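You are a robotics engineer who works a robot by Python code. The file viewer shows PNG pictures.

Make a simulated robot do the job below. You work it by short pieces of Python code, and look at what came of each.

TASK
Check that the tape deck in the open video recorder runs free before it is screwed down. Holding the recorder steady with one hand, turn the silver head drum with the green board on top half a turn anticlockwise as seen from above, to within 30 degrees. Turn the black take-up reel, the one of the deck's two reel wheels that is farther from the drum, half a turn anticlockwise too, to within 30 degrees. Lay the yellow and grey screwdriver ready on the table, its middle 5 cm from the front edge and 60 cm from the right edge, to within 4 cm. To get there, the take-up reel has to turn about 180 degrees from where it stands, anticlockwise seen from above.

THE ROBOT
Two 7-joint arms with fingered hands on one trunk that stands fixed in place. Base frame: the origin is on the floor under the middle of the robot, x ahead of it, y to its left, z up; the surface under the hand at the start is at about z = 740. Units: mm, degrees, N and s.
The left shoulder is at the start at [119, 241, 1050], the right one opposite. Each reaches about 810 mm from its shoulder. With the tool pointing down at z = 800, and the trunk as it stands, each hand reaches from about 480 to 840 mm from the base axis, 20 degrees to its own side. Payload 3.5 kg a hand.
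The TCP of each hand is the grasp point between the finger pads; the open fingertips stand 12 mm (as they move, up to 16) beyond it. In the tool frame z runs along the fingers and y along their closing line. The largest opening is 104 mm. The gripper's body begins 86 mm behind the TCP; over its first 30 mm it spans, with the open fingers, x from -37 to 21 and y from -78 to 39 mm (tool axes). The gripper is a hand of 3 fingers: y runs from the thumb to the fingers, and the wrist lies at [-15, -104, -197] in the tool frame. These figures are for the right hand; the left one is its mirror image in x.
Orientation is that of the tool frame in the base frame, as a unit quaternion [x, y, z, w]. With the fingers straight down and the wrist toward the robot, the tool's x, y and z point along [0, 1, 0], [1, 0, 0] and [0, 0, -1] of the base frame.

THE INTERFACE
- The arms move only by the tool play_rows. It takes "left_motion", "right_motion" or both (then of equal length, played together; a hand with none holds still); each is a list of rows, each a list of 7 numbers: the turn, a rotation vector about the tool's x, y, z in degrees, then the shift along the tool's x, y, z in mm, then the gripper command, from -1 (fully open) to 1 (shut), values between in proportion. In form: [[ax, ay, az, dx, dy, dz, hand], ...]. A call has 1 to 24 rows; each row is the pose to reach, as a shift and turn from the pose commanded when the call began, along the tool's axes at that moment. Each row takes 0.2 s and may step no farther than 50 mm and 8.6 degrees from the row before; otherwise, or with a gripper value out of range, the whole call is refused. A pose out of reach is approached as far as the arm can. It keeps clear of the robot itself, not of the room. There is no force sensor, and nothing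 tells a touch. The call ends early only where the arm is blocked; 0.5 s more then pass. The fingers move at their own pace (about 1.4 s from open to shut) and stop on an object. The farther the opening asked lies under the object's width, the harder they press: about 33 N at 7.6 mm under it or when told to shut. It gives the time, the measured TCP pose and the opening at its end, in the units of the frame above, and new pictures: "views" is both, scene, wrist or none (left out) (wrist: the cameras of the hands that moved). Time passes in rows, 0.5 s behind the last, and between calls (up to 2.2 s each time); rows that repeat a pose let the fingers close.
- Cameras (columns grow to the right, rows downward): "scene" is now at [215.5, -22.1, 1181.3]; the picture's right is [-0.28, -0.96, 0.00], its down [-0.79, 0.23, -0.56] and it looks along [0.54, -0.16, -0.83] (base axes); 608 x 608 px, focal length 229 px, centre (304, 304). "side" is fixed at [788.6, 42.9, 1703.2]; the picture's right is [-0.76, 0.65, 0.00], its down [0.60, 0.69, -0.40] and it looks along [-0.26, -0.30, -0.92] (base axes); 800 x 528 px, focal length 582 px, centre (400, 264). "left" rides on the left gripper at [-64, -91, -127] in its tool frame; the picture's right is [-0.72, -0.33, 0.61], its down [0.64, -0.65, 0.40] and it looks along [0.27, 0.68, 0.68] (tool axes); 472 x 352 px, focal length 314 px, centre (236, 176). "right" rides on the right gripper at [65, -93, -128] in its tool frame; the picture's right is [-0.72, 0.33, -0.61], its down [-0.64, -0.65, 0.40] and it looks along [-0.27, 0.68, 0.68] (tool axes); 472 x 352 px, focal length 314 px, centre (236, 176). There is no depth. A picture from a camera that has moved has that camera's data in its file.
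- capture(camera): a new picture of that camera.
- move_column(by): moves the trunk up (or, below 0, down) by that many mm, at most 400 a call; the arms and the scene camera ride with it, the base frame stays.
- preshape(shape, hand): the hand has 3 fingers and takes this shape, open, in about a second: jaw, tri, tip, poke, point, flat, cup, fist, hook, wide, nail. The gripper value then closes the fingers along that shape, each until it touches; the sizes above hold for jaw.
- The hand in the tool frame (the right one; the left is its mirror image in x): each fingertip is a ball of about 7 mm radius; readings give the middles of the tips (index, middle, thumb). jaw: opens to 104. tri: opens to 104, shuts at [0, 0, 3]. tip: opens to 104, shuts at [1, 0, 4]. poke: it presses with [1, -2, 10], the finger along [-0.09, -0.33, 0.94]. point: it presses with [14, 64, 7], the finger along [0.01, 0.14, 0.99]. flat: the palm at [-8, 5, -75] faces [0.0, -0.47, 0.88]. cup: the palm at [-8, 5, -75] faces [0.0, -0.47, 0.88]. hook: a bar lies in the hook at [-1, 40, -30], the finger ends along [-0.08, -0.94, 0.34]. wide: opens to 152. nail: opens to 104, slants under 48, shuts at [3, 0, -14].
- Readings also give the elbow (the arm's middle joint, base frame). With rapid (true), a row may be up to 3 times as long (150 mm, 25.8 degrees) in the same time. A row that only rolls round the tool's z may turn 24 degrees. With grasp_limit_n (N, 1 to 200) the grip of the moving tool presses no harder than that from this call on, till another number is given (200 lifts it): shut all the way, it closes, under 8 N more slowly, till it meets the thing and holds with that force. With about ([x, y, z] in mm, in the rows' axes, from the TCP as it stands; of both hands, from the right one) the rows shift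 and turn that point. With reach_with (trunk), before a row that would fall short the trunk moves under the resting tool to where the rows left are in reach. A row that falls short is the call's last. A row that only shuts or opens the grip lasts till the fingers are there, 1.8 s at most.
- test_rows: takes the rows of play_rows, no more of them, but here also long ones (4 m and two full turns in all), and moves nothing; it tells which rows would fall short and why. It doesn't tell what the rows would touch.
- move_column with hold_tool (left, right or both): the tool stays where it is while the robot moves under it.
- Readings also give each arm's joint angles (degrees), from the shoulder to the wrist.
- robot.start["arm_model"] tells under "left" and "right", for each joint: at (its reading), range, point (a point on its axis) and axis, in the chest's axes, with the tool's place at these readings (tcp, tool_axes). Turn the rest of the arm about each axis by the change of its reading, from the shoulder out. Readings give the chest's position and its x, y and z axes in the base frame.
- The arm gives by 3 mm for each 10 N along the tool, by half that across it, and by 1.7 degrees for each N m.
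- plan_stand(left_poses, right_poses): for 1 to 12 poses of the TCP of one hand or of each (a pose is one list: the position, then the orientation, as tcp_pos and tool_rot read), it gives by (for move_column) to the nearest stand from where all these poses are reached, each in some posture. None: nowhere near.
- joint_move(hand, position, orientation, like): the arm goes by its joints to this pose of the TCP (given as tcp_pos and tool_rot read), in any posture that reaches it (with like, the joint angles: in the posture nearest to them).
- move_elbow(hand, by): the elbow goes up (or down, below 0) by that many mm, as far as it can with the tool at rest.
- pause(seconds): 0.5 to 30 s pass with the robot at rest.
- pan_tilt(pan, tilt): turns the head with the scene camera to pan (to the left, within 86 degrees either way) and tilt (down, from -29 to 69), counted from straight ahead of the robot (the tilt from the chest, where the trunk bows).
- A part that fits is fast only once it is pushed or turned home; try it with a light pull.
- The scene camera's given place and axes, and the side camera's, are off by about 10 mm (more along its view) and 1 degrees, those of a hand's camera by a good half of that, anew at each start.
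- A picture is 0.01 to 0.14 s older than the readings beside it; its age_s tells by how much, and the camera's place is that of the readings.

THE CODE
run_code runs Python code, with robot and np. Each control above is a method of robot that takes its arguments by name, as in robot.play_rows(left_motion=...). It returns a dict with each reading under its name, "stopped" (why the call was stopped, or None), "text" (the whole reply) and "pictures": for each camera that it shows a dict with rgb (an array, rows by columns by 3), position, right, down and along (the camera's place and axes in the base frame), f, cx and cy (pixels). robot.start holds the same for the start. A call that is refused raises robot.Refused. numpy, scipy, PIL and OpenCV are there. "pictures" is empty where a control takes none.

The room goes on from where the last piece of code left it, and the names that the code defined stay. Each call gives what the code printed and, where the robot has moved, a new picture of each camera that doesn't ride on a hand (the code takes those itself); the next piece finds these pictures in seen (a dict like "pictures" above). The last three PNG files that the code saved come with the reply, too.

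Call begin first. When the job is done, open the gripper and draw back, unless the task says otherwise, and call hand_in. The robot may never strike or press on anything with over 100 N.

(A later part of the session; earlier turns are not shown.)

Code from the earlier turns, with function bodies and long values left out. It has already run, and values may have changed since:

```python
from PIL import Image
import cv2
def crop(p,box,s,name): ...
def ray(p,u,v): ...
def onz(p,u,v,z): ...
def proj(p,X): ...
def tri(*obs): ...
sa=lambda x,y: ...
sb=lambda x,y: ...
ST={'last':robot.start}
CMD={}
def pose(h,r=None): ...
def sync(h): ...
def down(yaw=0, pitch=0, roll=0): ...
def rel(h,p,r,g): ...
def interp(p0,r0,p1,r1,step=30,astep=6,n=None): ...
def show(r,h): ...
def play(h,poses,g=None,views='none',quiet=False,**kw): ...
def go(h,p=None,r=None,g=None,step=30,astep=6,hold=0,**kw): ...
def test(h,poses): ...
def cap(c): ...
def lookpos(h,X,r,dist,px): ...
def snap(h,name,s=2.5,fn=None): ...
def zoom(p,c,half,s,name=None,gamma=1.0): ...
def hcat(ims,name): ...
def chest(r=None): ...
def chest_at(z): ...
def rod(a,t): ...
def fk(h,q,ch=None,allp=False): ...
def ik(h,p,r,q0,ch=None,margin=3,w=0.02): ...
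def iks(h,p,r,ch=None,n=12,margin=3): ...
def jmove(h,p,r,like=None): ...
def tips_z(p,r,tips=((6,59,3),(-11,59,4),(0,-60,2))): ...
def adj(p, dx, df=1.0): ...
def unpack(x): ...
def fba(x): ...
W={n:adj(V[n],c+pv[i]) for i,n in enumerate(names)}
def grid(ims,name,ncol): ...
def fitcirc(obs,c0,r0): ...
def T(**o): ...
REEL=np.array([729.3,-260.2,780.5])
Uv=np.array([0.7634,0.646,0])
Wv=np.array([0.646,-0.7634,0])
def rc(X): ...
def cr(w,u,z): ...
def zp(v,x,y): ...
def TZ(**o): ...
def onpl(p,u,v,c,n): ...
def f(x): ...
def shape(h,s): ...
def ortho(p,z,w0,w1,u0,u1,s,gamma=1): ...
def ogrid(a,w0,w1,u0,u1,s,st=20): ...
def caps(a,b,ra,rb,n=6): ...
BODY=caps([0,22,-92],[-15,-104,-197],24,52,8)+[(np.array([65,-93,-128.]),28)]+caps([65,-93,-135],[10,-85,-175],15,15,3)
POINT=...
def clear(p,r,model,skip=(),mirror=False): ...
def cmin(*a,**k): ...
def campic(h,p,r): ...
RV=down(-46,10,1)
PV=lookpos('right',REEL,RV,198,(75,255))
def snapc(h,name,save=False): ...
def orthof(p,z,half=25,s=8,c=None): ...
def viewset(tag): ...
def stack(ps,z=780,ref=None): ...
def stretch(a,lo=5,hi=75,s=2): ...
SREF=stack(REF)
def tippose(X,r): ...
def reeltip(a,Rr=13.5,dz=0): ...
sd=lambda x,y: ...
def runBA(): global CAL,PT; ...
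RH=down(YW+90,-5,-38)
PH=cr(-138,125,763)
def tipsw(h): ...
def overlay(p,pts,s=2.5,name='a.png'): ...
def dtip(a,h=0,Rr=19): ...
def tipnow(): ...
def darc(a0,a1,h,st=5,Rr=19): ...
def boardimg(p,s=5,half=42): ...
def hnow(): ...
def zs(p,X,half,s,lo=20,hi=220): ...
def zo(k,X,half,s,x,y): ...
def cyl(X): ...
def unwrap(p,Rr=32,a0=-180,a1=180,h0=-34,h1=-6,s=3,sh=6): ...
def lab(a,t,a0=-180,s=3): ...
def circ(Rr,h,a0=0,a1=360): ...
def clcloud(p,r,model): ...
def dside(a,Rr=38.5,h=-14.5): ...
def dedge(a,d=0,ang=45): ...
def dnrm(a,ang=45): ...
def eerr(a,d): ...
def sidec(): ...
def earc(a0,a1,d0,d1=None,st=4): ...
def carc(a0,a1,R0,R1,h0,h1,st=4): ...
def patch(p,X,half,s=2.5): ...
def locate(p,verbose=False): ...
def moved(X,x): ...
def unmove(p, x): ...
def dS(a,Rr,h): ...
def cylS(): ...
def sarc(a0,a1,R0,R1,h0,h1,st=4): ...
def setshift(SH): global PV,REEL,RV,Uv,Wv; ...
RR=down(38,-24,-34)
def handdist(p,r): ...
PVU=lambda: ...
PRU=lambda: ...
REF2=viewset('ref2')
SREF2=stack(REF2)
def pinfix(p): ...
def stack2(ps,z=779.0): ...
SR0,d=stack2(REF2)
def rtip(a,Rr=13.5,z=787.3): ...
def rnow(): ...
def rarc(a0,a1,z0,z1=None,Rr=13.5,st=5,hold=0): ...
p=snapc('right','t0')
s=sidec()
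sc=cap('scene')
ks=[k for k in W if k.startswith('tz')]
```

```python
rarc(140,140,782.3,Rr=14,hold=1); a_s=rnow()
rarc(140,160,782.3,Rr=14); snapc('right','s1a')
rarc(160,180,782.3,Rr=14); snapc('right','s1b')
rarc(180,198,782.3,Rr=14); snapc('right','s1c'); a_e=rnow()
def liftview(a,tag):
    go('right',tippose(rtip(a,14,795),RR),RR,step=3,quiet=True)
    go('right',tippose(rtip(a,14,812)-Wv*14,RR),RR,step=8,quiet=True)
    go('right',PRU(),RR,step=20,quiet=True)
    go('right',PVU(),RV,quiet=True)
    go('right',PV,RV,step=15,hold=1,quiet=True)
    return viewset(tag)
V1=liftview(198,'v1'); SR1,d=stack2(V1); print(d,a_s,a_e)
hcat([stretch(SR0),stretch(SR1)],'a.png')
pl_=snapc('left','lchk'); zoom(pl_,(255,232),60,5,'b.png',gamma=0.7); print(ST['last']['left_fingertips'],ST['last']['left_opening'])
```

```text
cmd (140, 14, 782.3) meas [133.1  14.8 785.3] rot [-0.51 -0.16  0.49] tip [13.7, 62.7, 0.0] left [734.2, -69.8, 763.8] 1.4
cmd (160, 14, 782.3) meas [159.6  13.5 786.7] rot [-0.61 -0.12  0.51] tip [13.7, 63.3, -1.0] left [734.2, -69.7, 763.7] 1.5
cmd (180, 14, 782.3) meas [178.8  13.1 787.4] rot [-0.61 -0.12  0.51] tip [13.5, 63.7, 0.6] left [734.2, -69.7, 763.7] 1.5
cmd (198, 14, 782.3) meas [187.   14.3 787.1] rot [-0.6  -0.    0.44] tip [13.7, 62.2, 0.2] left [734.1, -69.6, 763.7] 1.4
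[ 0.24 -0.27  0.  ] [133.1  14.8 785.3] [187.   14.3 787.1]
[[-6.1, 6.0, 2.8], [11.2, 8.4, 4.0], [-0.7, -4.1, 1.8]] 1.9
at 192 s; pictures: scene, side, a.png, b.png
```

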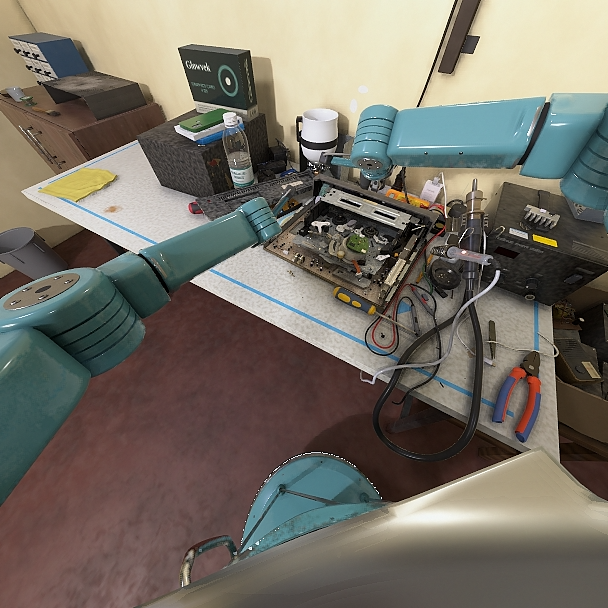

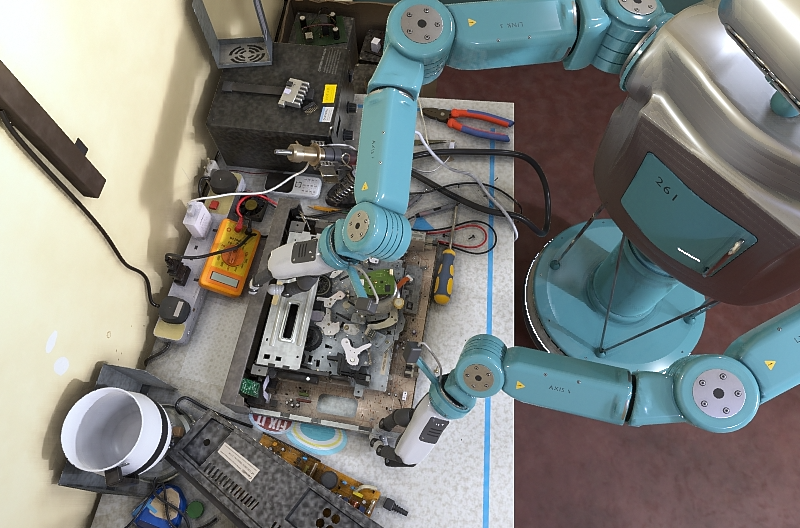

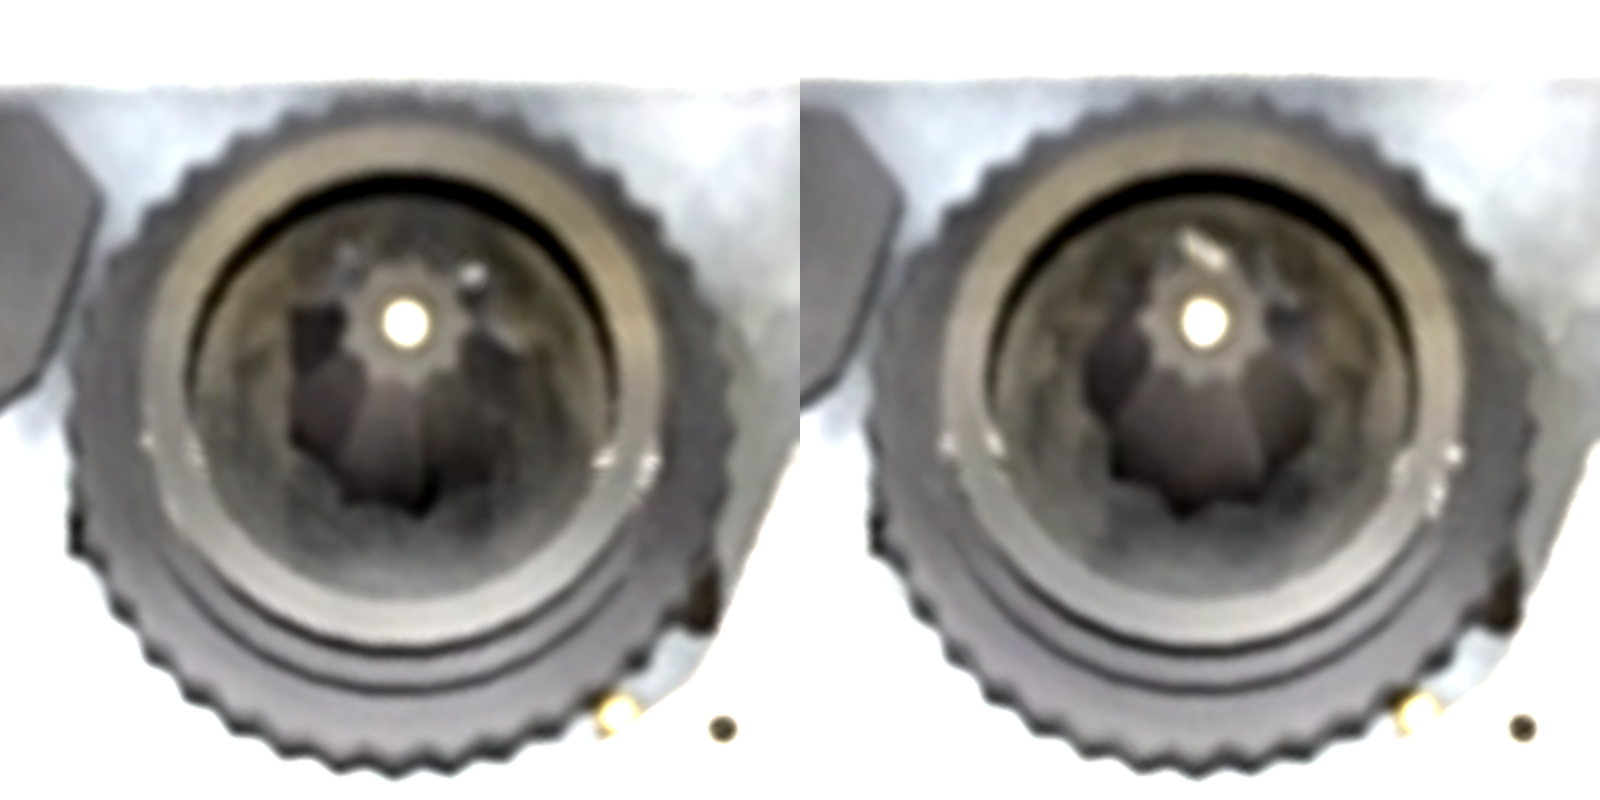

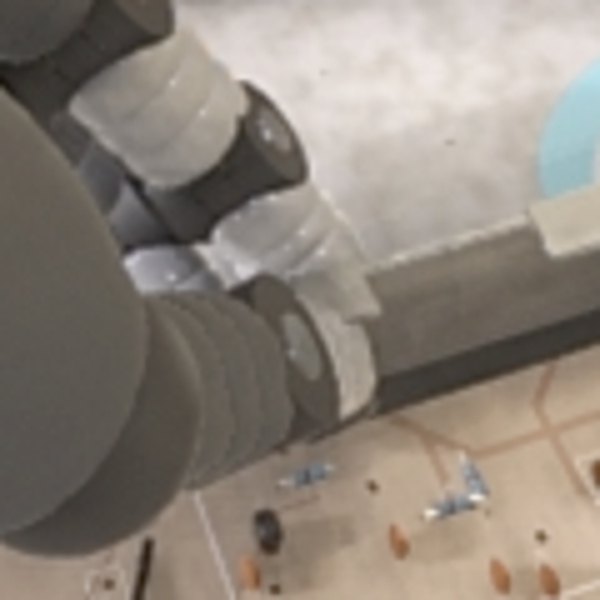

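```python
def polar(ps,z,R0,R1,a0,a1,da=0.5,dr=0.125):
    rr,aa=np.meshgrid(np.arange(R0,R1,dr),np.radians(np.arange(a0,a1,da)),indexing='ij'); out=[]
    for p in ps:
        p=pinfix(p)[0]; zz=z(rr) if callable(z) else z+0*rr
        X=np.array([REEL[0],REEL[1],0])+(rr*np.cos(aa))[...,None]*Wv+(rr*np.sin(aa))[...,None]*Uv+zz[...,None]*np.array([0,0,1.])-p['position']
        d=X@p['along']; mx=p['cx']+p['f']*(X@p['right'])/d-0.5; my=p['cy']+p['f']*(X@p['down'])/d-0.5
        out.append(cv2.remap(p['rgb'].astype(np.float32).mean(2),mx.astype(np.float32),my.astype(np.float32),cv2.INTER_CUBIC))
    return np.mean(out,0),np.arange(a0,a1,da)
def phase(sig,ang,n):
    s=sig-np.polyval(np.polyfit(ang,sig,3),ang); w=np.hanning(len(s)); c=(s*w*np.exp(-1j*n*np.radians(ang))).sum()/w.sum()*2
    return (-np.degrees(np.angle(c))/n)%(360/n),abs(c)
def measure(ps,verbose=False):
    g,ang=polar(ps,774.2,19.8,22.5,120,205); tooth=-g.mean(0)
    g2,ang2=polar(ps,779.0,6.2,8.0,100,260); fl=-g2.mean(0)
    g3,ang3=polar(ps,786.5,3.0,4.2,60,300); fl2=g3.mean(0)
    if verbose: print([(n,round(phase(tooth,ang,n)[1],1)) for n in range(34,46)],[(n,round(phase(fl,ang2,n)[1],1)) for n in range(6,13)])
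    return np.round([*phase(tooth,ang,40),*phase(fl,ang2,9),*phase(fl2,ang3,9)],2),g,g2,g3
ims=[]
for ps in (REF2,V1):
    m,g,g2,g3=measure(ps,True); print(m,[measure([p])[0][[0,2]].tolist() for p in ps])
    big,_=polar(ps,lambda r:np.interp(r,[0,3.5,7,15.5,16.5,25],[787,787,779,780,775,774.2]),2,24,60,300,da=0.25,dr=0.1)
    ims.append(np.clip((big-8)*3.2,0,255).astype(np.uint8))
Image.fromarray(np.vstack(ims)).save('a.png')
```

```text
[(34, np.float64(4.6)), (35, np.float64(5.8)), (36, np.float64(6.9)), (37, np.float64(7.6)), (38, np.float64(7.9)), (39, np.float64(7.6)), (40, np.float64(6.9)), (41, np.float64(5.8)), (42, np.float64(4.4)), (43, np.float64(3.1)), (44, np.float64(1.9)), (45, np.float64(1.0))] [(6, np.float64(1.0)), (7, np.float64(1.0)), (8, np.float64(1.3)), (9, np.float64(1.8)), (10, np.float64(2.1)), (11, np.float64(2.0)), (12, np.float64(1.7))]
[ 7.35  6.9  29.88  1.78 30.91  1.48] [[7.38, 34.3], [7.44, 25.74], [7.38, 37.44], [7.26, 27.69], [7.3, 28.56], [7.35, 27.07]]
[(34, np.float64(5.0)), (35, np.float64(6.1)), (36, np.float64(7.1)), (37, np.float64(7.8)), (38, np.float64(8.1)), (39, np.float64(7.8)), (40, np.float64(7.0)), (41, np.float64(5.9)), (42, np.float64(4.5)), (43, np.float64(3.2)), (44, np.float64(2.0)), (45, np.float64(1.0))] [(6, np.float64(2.3)), (7, np.float64(3.3)), (8, np.float64(3.8)), (9, np.float64(3.6)), (10, np.float64(2.8)), (11, np.float64(1.9)), (12, np.float64(1.2))]
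[ 7.56  7.04 10.93  3.55  9.19  1.39] [[7.52, 9.9], [7.44, 10.25], [7.49, 9.5], [7.67, 11.28], [7.52, 11.38], [7.74, 11.98]]
at 192 s; pictures: a.png
```

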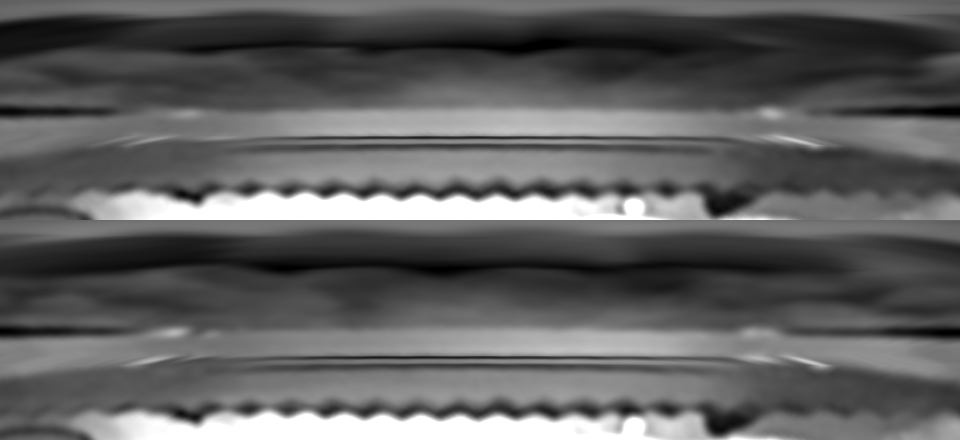

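```python
ims=[]
for k in ('t1','tz786','tz783','s1a','s1b','s1c'):
    x,n,e=locate(W[k]); q=dict(W[k])
    print(k,x,n)
    ims.append(stretch(orthof(W[k],775.5),5,90,1.2))
grid(ims,'a.png',3)
```

```text
t1 [-3.37  0.34  0.67] 3
tz786 [-4.41  1.02  0.16] 3
tz783 [-4.01  1.02  0.16] 3
s1a [-4.7   0.49  0.62] 3
s1b [-5.36  0.19  0.59] 4
s1c [-4.62 -0.05  0.61] 4
at 192 s; pictures: a.png
```

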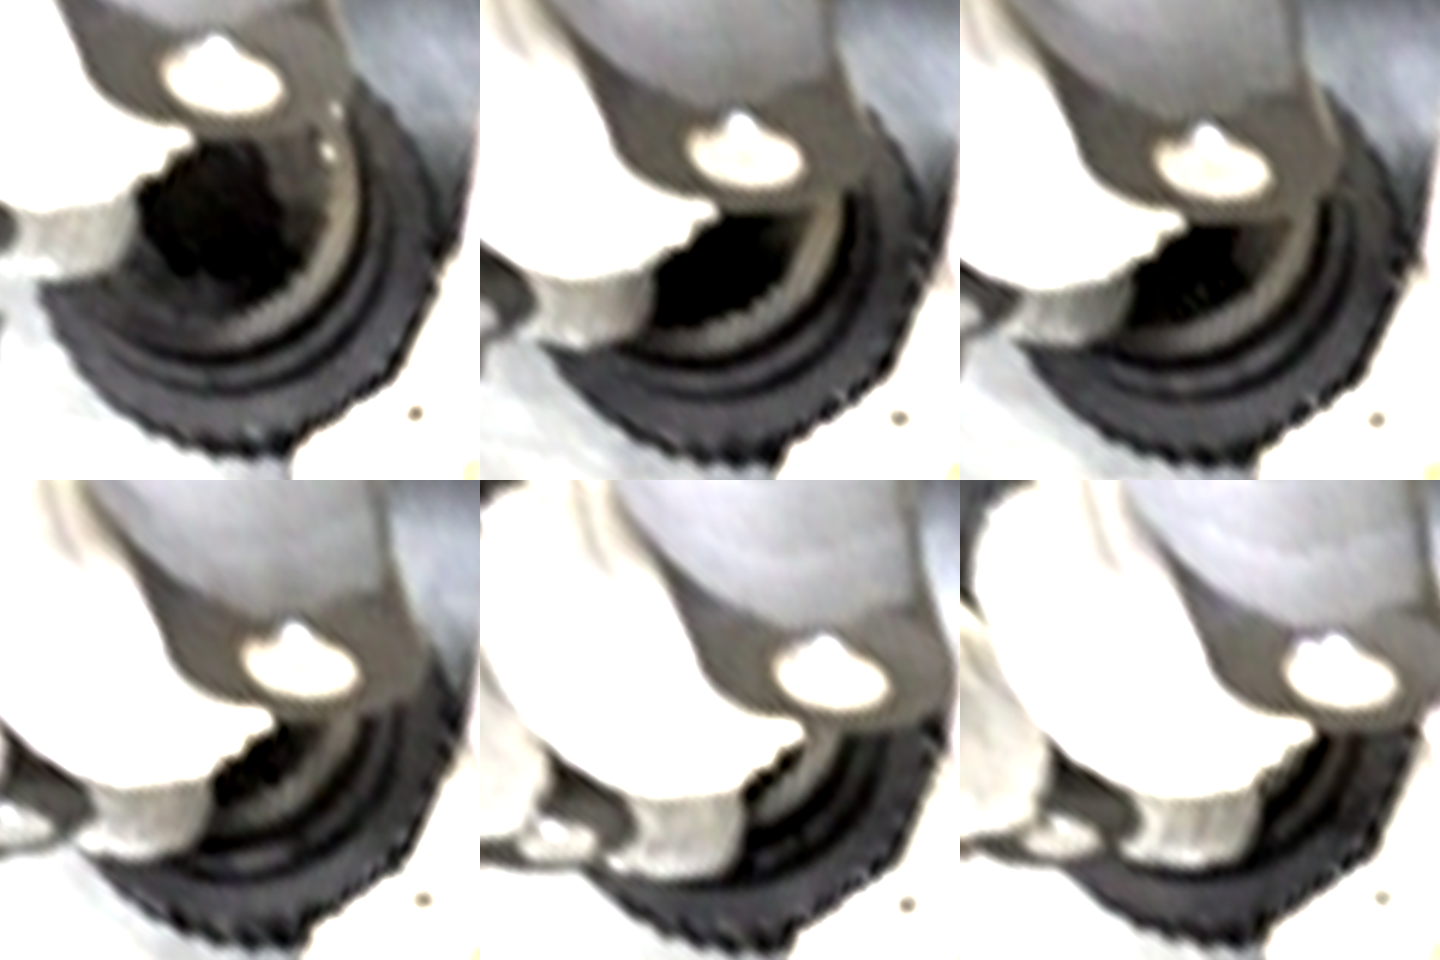

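```python
LOG=[('start',measure(REF2)[0]),('s1',measure(V1)[0])]; STK=[SR0,SR1]
def stroke(a0,a1,tag):
    go('right',PVU(),RV,quiet=True)
    go('right',PRU(),RR,quiet=True)
    go('right',tippose(rtip(a0,14,812)-Wv*14,RR),RR,step=15,quiet=True)
    go('right',tippose(rtip(a0,14,794),RR),RR,step=6,hold=1,quiet=True)
    rarc(a0,a0,789,Rr=14); rarc(a0,a0,785.5,Rr=14); rarc(a0,a0,782.8,Rr=14,hold=1); s_=rnow()
    rarc(a0,a1,782.8,Rr=14); e_=rnow()
    ps=liftview(a1,tag); m=measure(ps)[0]; prev=LOG[-1][1]; LOG.append((tag,m)); STK.append(stack2(ps)[0])
    print(tag,'finger',round(e_[0]-s_[0],1),'cmd',a1-a0,'meas',m,'d flute base',round((m[2]-prev[2])%40,1),'d flute top',round((m[4]-prev[4])%40,1),'d tooth',round(m[0]-prev[0],2))
    return ps
V2=stroke(140,169,'v2')
V3=stroke(169,198,'v3')
grid([stretch(a,s=1.6) for a in STK],'a.png',2)
```

```text
cmd (140, 14, 789) meas [137.4  12.8 790.5] rot [-0.12  0.06  0.06] tip [13.7, 62.2, 0.2] left [735.5, -71.5, 762.7] 0.7
cmd (140, 14, 785.5) meas [148.5  14.7 786.3] rot [-0.18 -0.07 -0.01] tip [13.7, 62.2, 0.2] left [735.5, -71.5, 762.7] 0.7
cmd (140, 14, 782.8) meas [142.4  14.4 787.2] rot [-0.52 -0.05  0.09] tip [12.7, 62.1, 0.3] left [735.5, -71.5, 762.7] 0.7
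cmd (169, 14, 782.8) meas [164.2  13.8 786.6] rot [-0.56  0.1   0.4 ] tip [14.5, 62.5, 0.5] left [735.5, -71.5, 762.8] 0.7
v2 finger 21.8 cmd 29 meas [ 4.91  7.03 37.79  2.08 37.27  1.12] d flute base 26.9 d flute top 28.1 d tooth -2.65
cmd (169, 14, 789) meas [172.3  12.7 790.7] rot [ 0.01 -0.27  0.03] tip [13.8, 62.9, -0.3] left [734.8, -72.6, 762.5] 0.9
cmd (169, 14, 785.5) meas [172.   13.6 786.8] rot [-0.05 -0.13  0.01] tip [13.8, 62.9, -0.3] left [734.8, -72.5, 762.5] 1.6
cmd (169, 14, 782.8) meas [172.3  14.8 785.3] rot [-0.31 -0.21  0.22] tip [13.1, 62.2, -0.8] left [734.8, -72.6, 762.5] 1.6
cmd (198, 14, 782.8) meas [190.1  13.9 786.4] rot [-0.82 -0.23  0.33] tip [14.0, 62.6, 1.3] left [734.3, -71.5, 763.2] 2.0
v3 finger 17.8 cmd 29 meas [ 6.41  6.62 17.68  3.91 17.88  1.39] d flute base 19.9 d flute top 20.6 d tooth 1.5
at 238 s; pictures: scene, side, a.png
```

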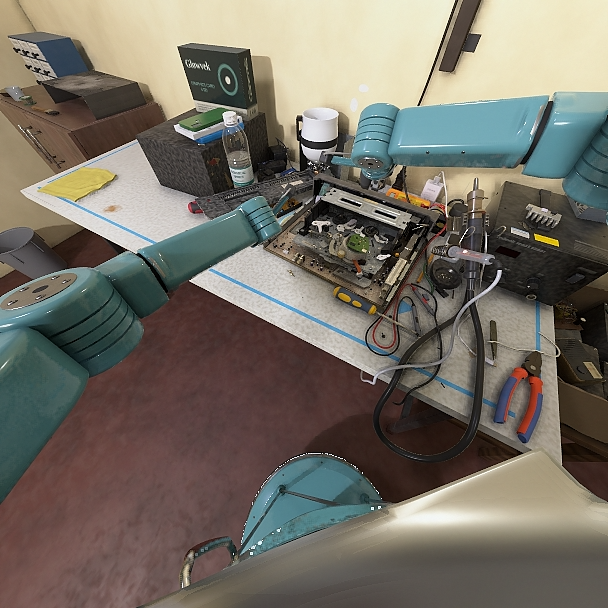

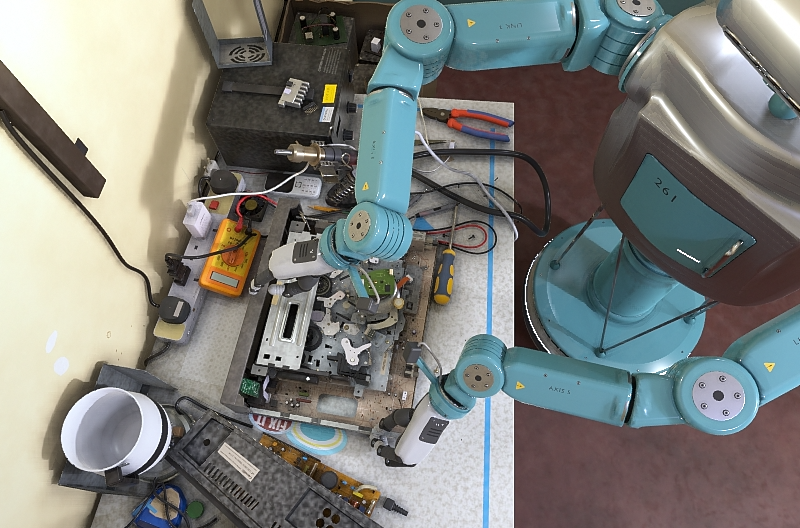

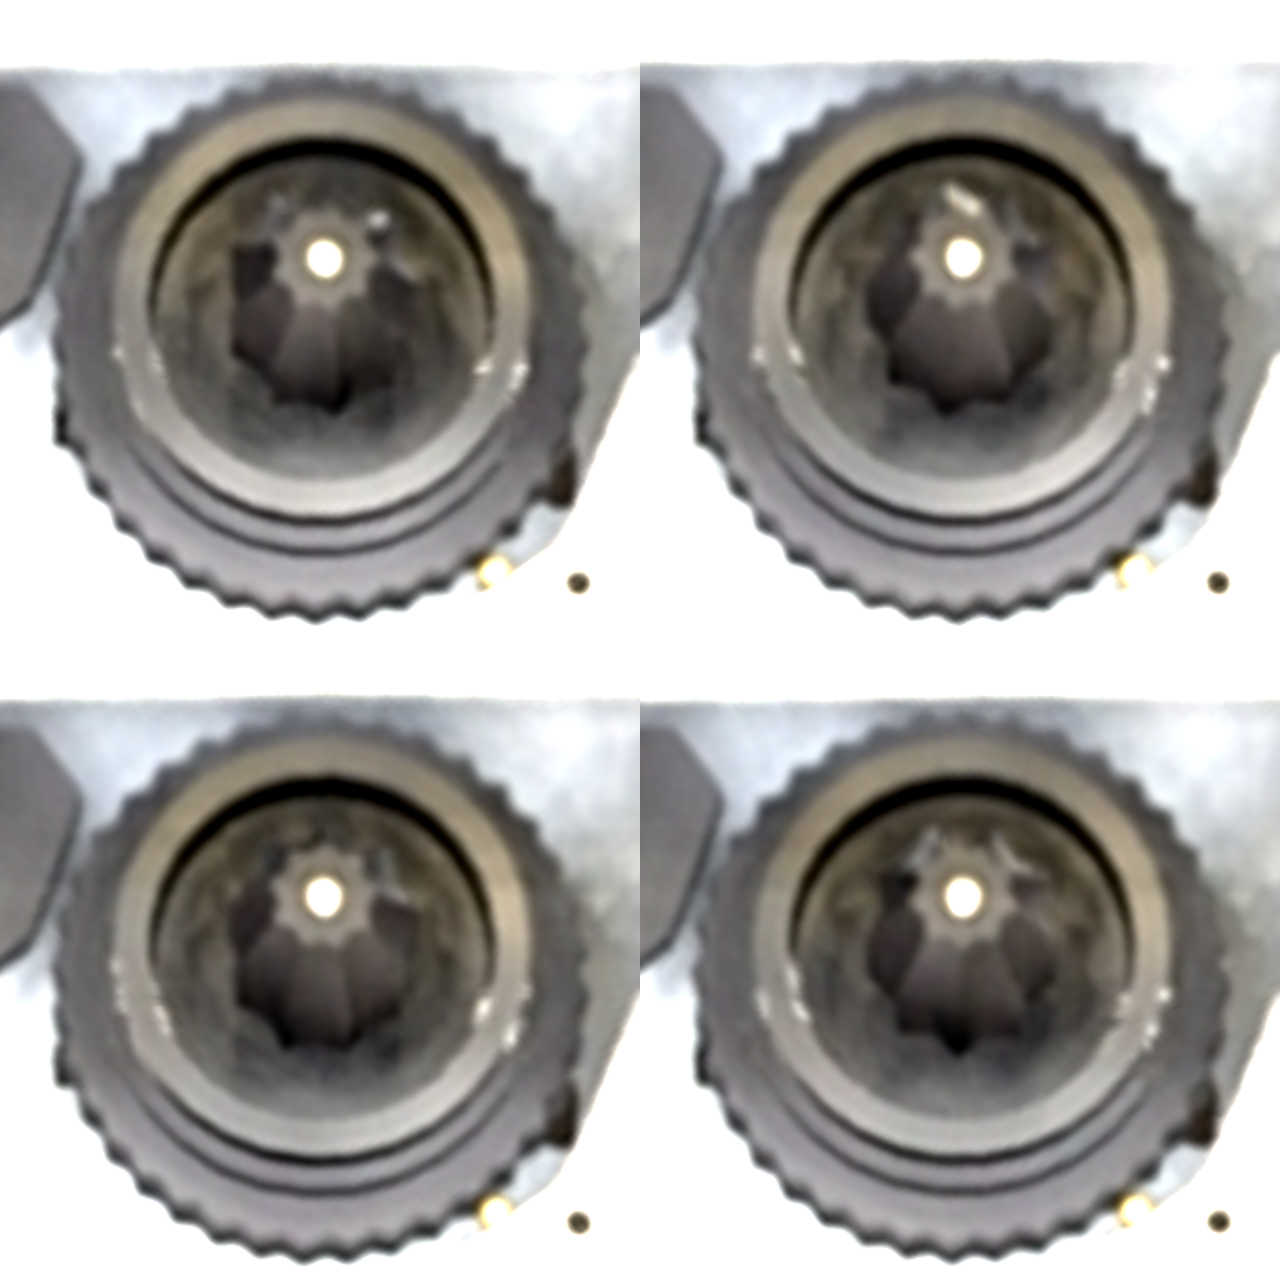

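```python
V4=stroke(140,178,'v4')
print(locate(sidec()))
hcat([stretch(a,s=1.6) for a in STK[-2:]],'a.png')
```

```text
cmd (140, 14, 789) meas [139.6  12.  790.9] rot [-0.01 -0.18  0.29] tip [14.0, 62.6, 1.3] left [736.2, -70.6, 763.4] 1.5
cmd (140, 14, 785.5) meas [136.5  14.2 788.3] rot [-0.15 -0.24  0.34] tip [14.0, 62.6, 1.3] left [736.2, -70.6, 763.4] 1.5
cmd (140, 14, 782.8) meas [140.8  13.8 786.1] rot [-0.34  0.11 -0.  ] tip [13.6, 63.0, -1.0] left [736.2, -70.6, 763.5] 1.5
cmd (178, 14, 782.8) meas [183.4  13.8 787.1] rot [-0.59  0.15  0.13] tip [14.9, 60.2, 0.2] left [736.1, -70.7, 763.6] 0.9
v4 finger 42.6 cmd 38 meas [ 3.22  7.35 14.1   3.63 14.7   1.65] d flute base 36.4 d flute top 36.8 d tooth -3.19
(array([-4.04, -0.39,  0.6 ]), 12, np.float64(0.09820864155442022))
at 263 s; pictures: scene, side, a.png
```

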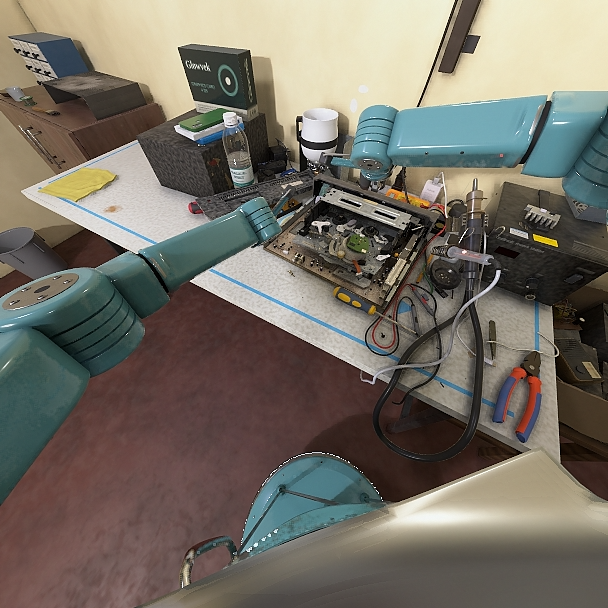

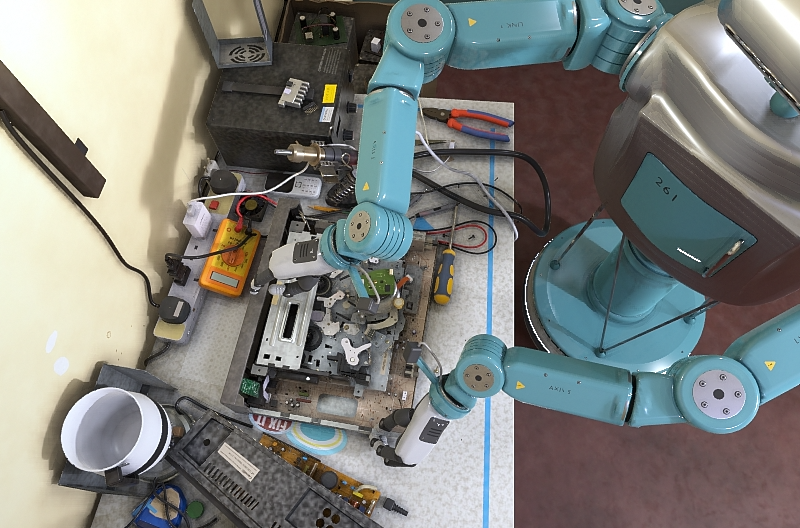

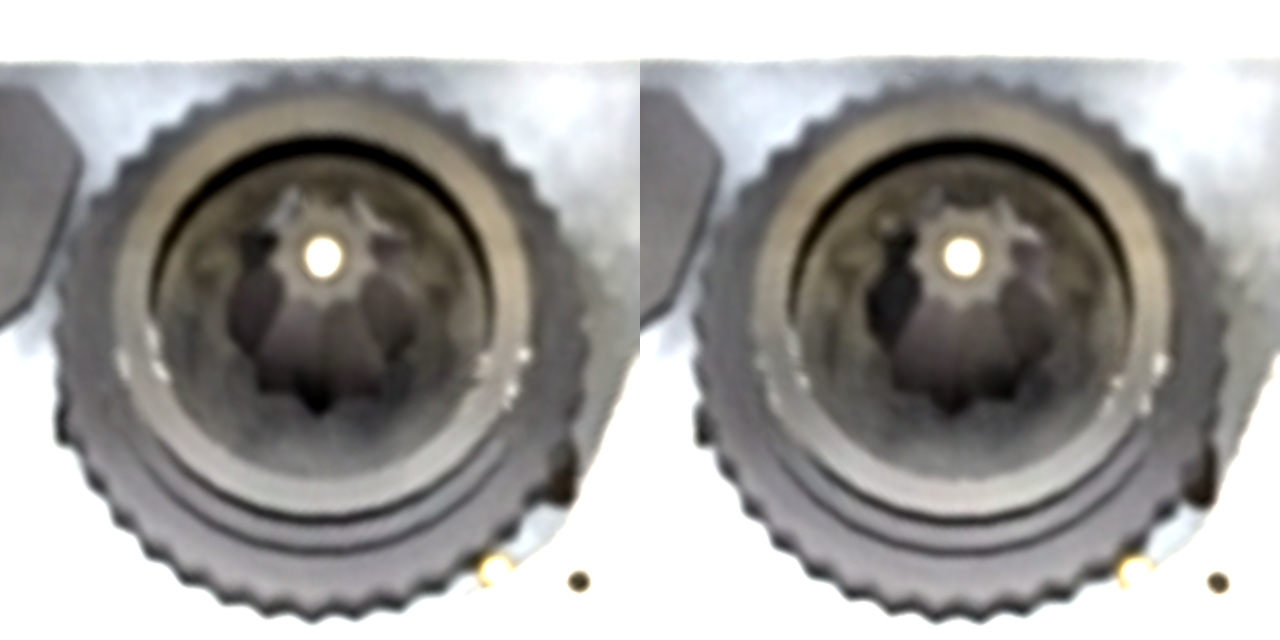

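```python
V5=stroke(145,166,'v5')
tot=lambda:sum(((np.mean(b[1][[2,4]])-np.mean(a[1][[2,4]]))%40) for a,b in zip(LOG[:-1],LOG[1:]))+40
print('total',tot())
hcat([stretch(a,s=1.6) for a in STK[-2:]],'a.png')
```

```text
cmd (145, 14, 789) meas [154.2  13.3 792.4] rot [-0.08  0.16  0.02] tip [13.6, 62.5, -0.2] left [735.8, -70.9, 763.4] 0.9
cmd (145, 14, 785.5) meas [154.2  12.6 788.1] rot [-0.18 -0.07 -0.01] tip [14.4, 62.7, -0.1] left [735.8, -70.9, 763.4] 0.9
cmd (145, 14, 782.8) meas [150.3  13.2 785.8] rot [-0.21  0.02  0.25] tip [13.0, 62.3, 0.3] left [735.7, -70.8, 763.4] 1.0
cmd (166, 14, 782.8) meas [168.1  14.7 786.6] rot [-0.39  0.14  0.39] tip [12.5, 63.3, -0.1] left [735.7, -70.8, 763.5] 1.0
v5 finger 17.8 cmd 21 meas [7.63 7.43 4.13 1.53 0.78 1.64] d flute base 30.0 d flute top 26.1 d tooth 4.41
total 172.06
at 286 s; pictures: scene, side, a.png
```

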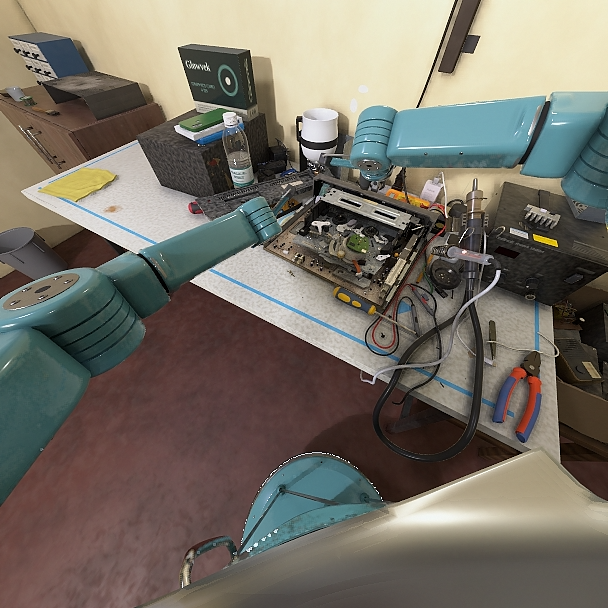

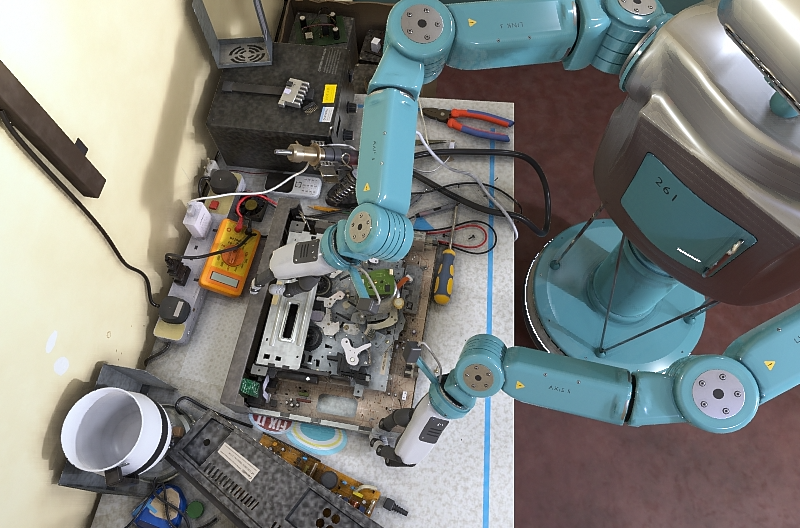

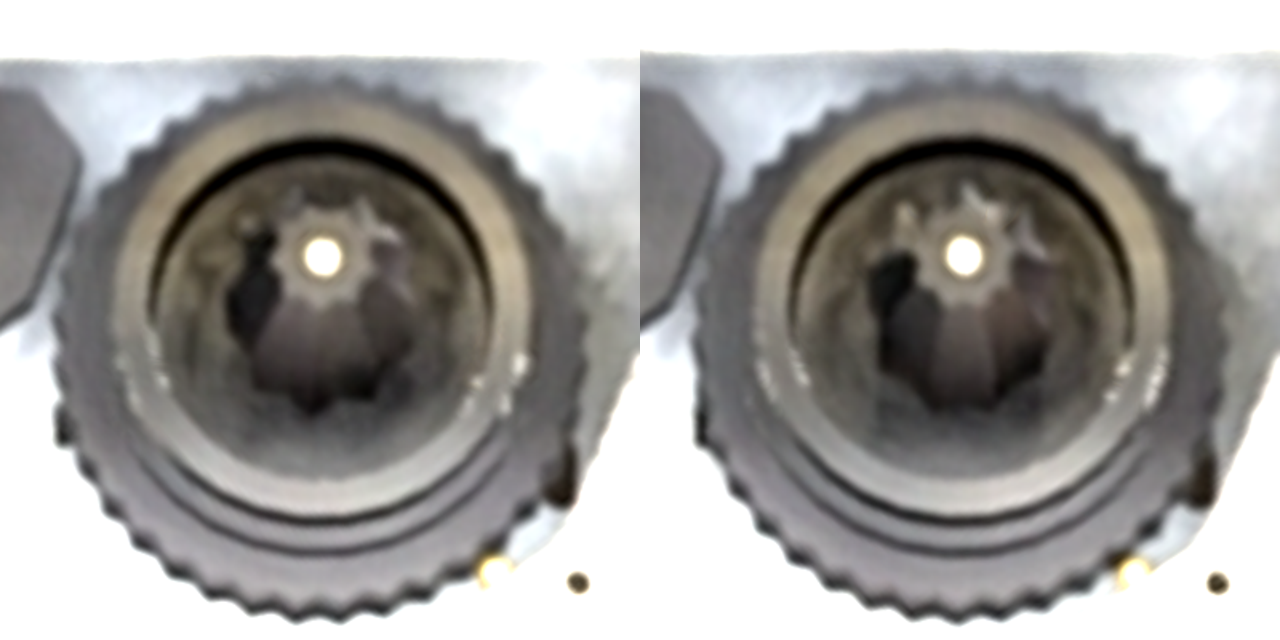

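```python
SETS=[REF2,V1,V2,V3,V4,V5]; ANG=np.array([0,60.2,87.5,109,145.8,170.3])
def polarc(ps,z,R0,R1,da=2,dr=0.5):
    rr,aa=np.meshgrid(np.arange(R0,R1,dr),np.radians(np.arange(0,360,da)),indexing='ij'); out=[]
    for p in ps:
        p=pinfix(p)[0]; zz=z(rr) if callable(z) else z+0*rr
        X=np.array([REEL[0],REEL[1],0])+(rr*np.cos(aa))[...,None]*Wv+(rr*np.sin(aa))[...,None]*Uv+zz[...,None]*np.array([0,0,1.])-p['position']
        d=X@p['along']; mx=p['cx']+p['f']*(X@p['right'])/d-0.5; my=p['cy']+p['f']*(X@p['down'])/d-0.5
        out.append(cv2.remap(p['rgb'].astype(np.float32),mx.astype(np.float32),my.astype(np.float32),cv2.INTER_CUBIC))
    return np.median(out,0)*.5+np.mean(out,0)*.5
from scipy.ndimage import gaussian_filter, gaussian_filter1d
zones={'dish':(778.5,8.5,12.0),'ring':(780.3,13.5,15.3),'gear':(775.3,17.5,20.3)}
rows=[]
for nm,(z,R0,R1) in zones.items():
    A=np.array([np.log(np.clip(polarc(ps,z,R0,R1,dr=0.25).mean(2),3,None)) for ps in SETS]); D=A-np.median(A,0); D-=D.mean(2,keepdims=True)
    print(nm,D.std((1,2)))
    rows.append(np.vstack([np.vstack([d,np.full((1,180),1)]) for d in D]))
img=np.vstack(rows); Image.fromarray(np.clip(128+img*900,0,255).astype(np.uint8)).resize((1080,img.shape[0]*4),Image.BICUBIC).save('a.png')
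M=np.mean(STK,0)
grid([Image.fromarray(np.clip(128+(gaussian_filter(a/np.median(a[100:300,100:300])-M/np.median(M[100:300,100:300]),(2,2,0)))*500,0,255).astype(np.uint8)).resize((520,520)) for a in STK],'b.png',3)
```

```text
dish [0.11 0.14 0.09 0.1  0.08 0.13]
ring [0.07 0.07 0.06 0.07 0.07 0.07]
gear [0.06 0.04 0.04 0.03 0.05 0.04]
at 286 s; pictures: a.png, b.png
```

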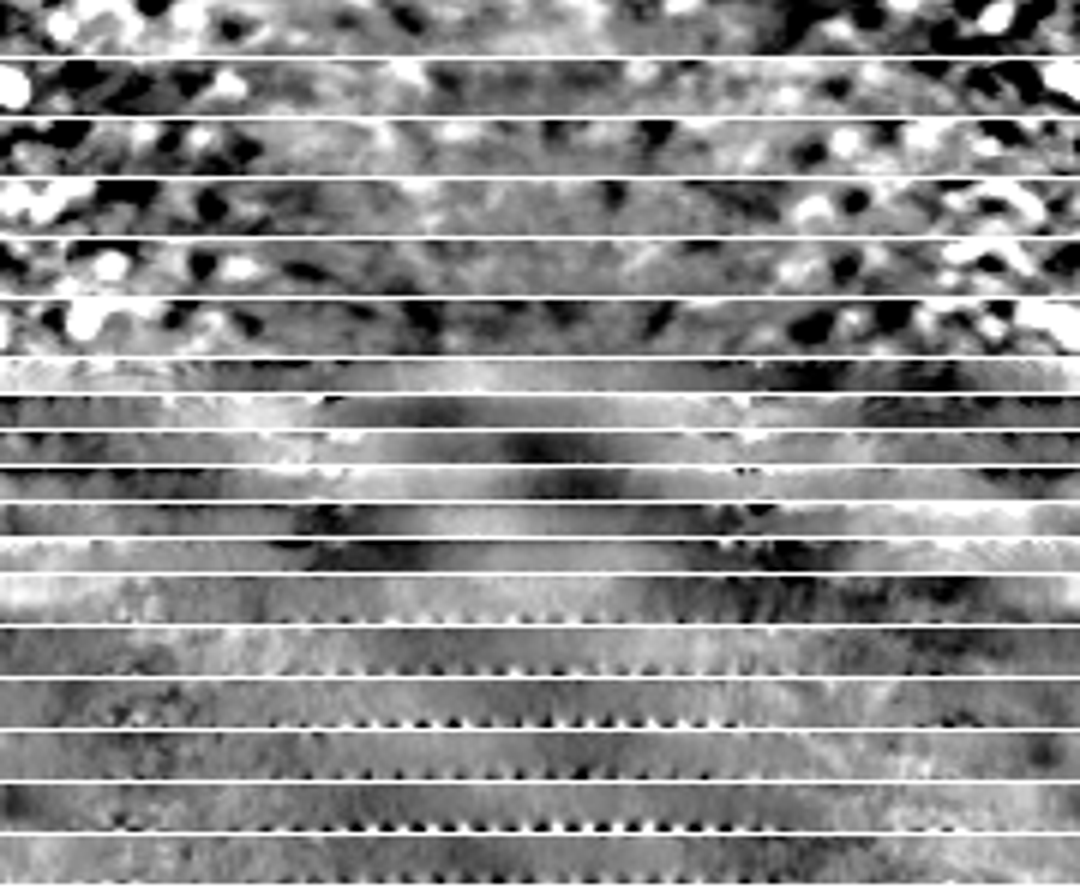

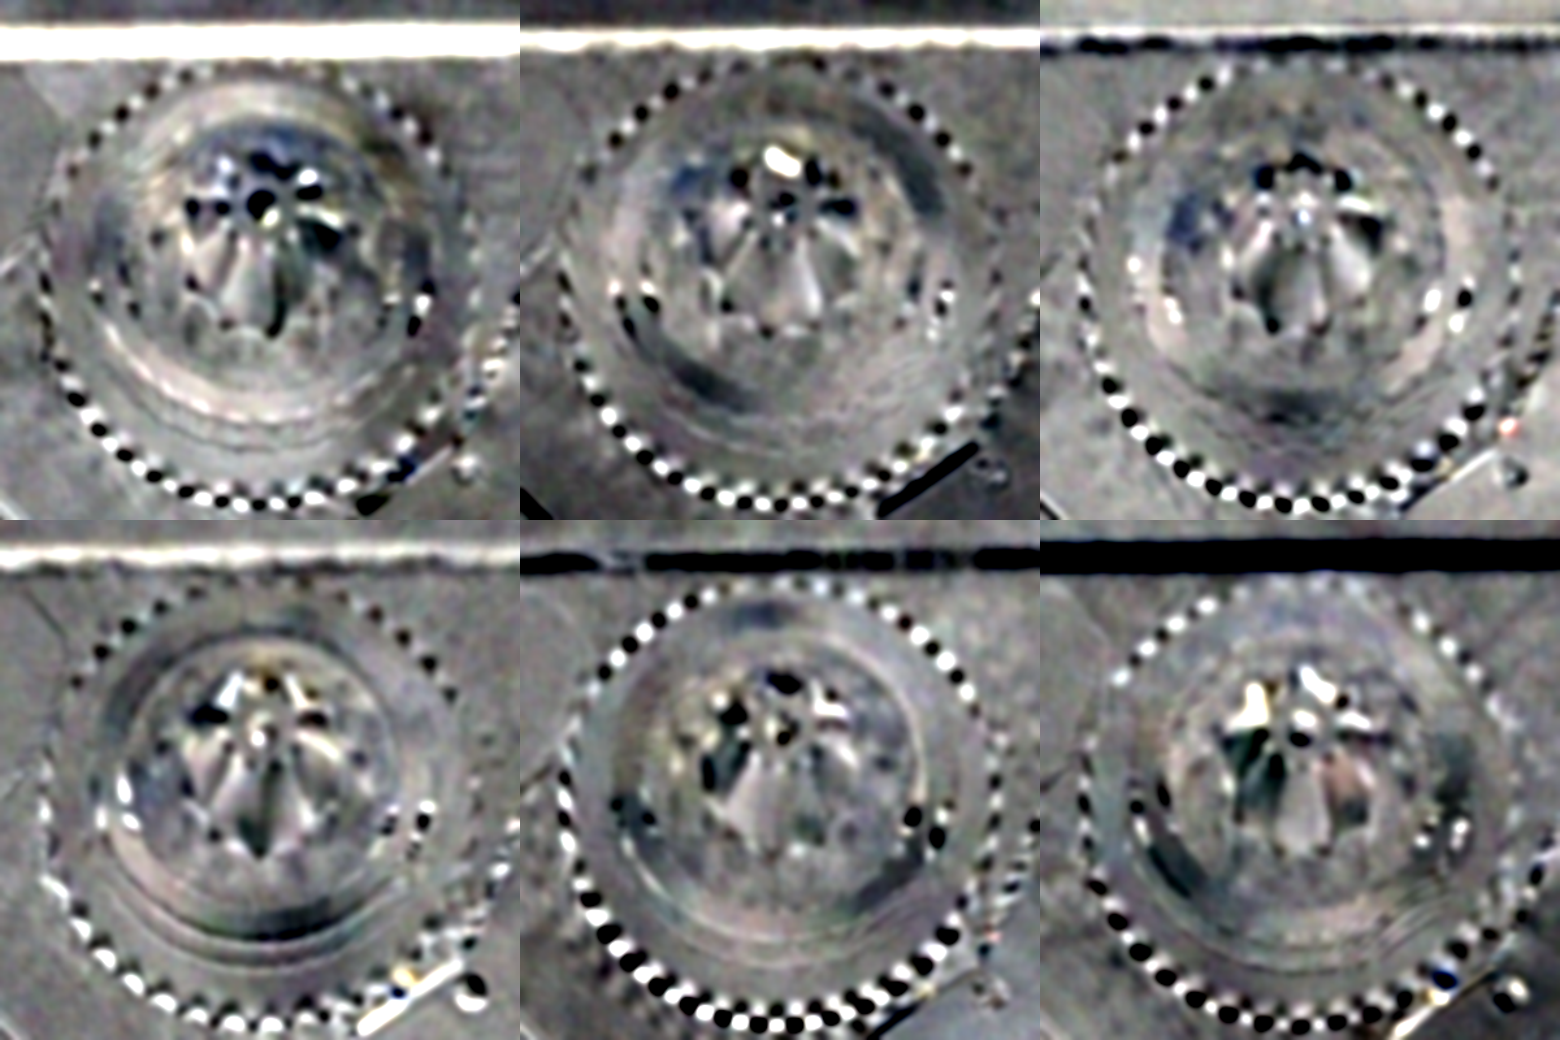

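```python
go('right',PVU(),RV,step=20,quiet=True)
go('right',[560,-280,930],down(-35,0))
play('left',[CMD['left']]*5,g=[0.9,0.75,0.6,0.5,0.5]); play('left',[CMD['left']]*2,g=0.5)
print([rc(x) for x in tipsw('left')])
pl_=snapc('left','lchk'); zoom(pl_,(255,232),70,5,'b.png',gamma=0.7)
```

```text
right t 288.5 pos [ 559.7 -279.5  932.7] err [-0.3  0.5  2.7] aerr 0.2 open 0.1 J [128.3, 53.2, -101.7, 116.5, 67.7, -93.9, 95.7] stop None
left t 290.9 pos [733.8 -71.3 763.6] err [-1.78  2.8   2.6 ] aerr 0.2 open 23.8 J [88.4, -5.2, -86.8, 50.4, 29.4, -59.1, 126.3] stop None
left t 291.4 pos [733.8 -71.3 763.5] err [-1.78  2.8   2.5 ] aerr 0.2 open 23.8 J [88.4, -5.2, -86.8, 50.4, 29.4, -59.1, 126.3] stop None
[array([-129.57,  149.37,  761.9 ]), array([-142.29,  149.03,  751.37]), array([-134.72,  108.67,  762.86])]
at 291 s; pictures: scene, side, b.png
```

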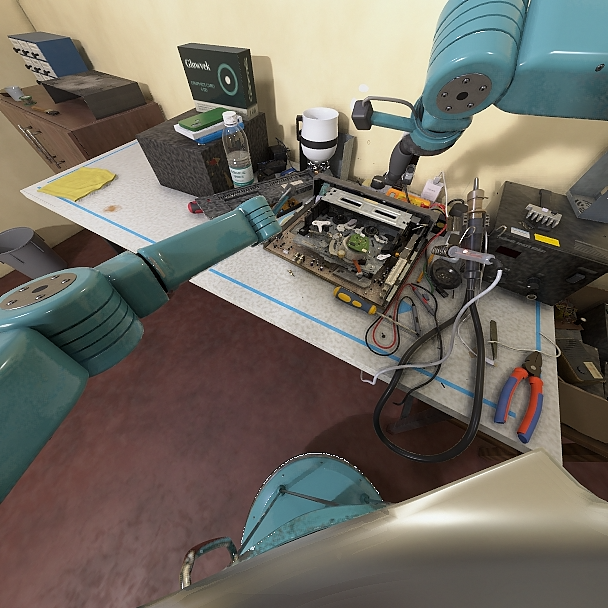

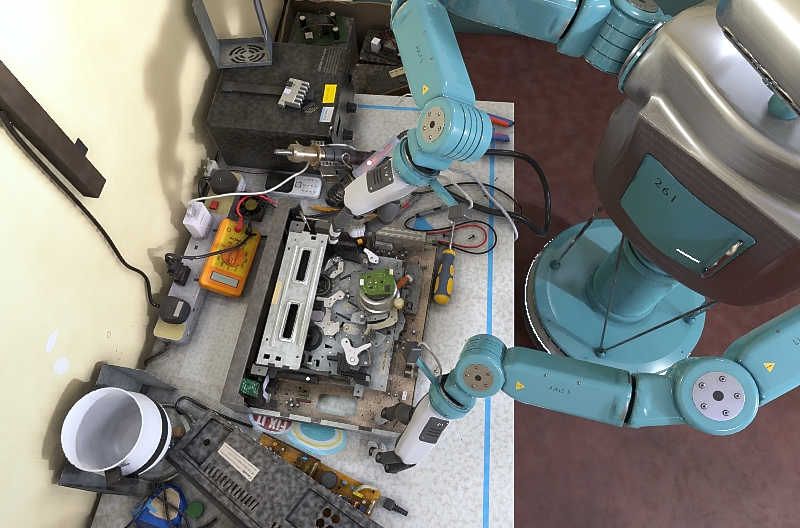

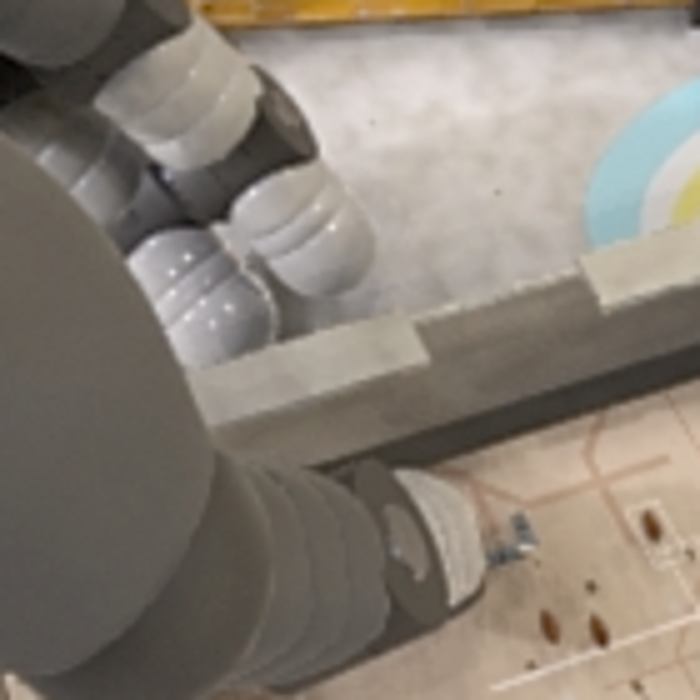

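```python
go('left',PH+[0,0,50],RH,step=8,quiet=True)
go('left',PH+[0,0,120]-Wv*30,RH,quiet=True)
go('left',[580,200,930],down(0,10,-10),g=-1,grasp_limit_n=200)
r=robot.move_column(by=150); ST['last']=r; sync('left'); sync('right'); print(r['text'])
shape('right','jaw')
print(locate(sidec()))
```

```text
left t 296.8 pos [580.1 199.9 931.5] err [ 0.1 -0.1  1.5] aerr 0.3 open 103.0 J [108.3, 59.4, -82.8, 122.8, 56.5, -68.7, 71.7] stop None
t: 299.3
left_tcp_pos: [580.1, 202.5, 1081.5]
left_tool_rot: [0.708, 0.696, 0.0, 0.121]
left_opening: 103.0
left_shape: jaw
left_fingertips: [[-6.0, 53.9, 3.9], [10.8, 58.8, 4.5], [2.0, -58.7, 1.7]]
left_joint angles: [74.1, 46.6, -50.8, 109.6, 49.3, -79.4, 53.6]
left_elbow: [278.9, 442.4, 1136.4]
right_tcp_pos: [558.4, -282.5, 1080.1]
right_tool_rot: [0.887, 0.461, 0.0, -0.001]
right_opening: 0.1
right_shape: point
right_fingertips: [[14.6, 63.1, 0.6], [-9.7, -7.3, -56.5], [18.5, 30.4, -27.4]]
right_joint angles: [85.8, 44.1, -61.1, 102.9, 47.3, -108.0, 77.1]
right_elbow: [295.5, -435.6, 1172.7]
trunk travel left (down, up): [-302.0, 452.0]
chest position: [44.8, 0.3, 1209.5]
chest axes: [[0.9923, 0.0, -0.124], [0.0, 1.0, 0.0], [0.124, 0.0, 0.9923]]
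head pan, tilt: [-16.2, 55.7]
jaw [[5.7, 58.2, 3.3], [-11.2, 51.1, 4.7], [2.1, -55.3, 2.5]] 94.1
(array([-3.87, -0.46,  0.58]), 16, np.float64(0.19141175354511997))
at 300 s; pictures: scene, side
```

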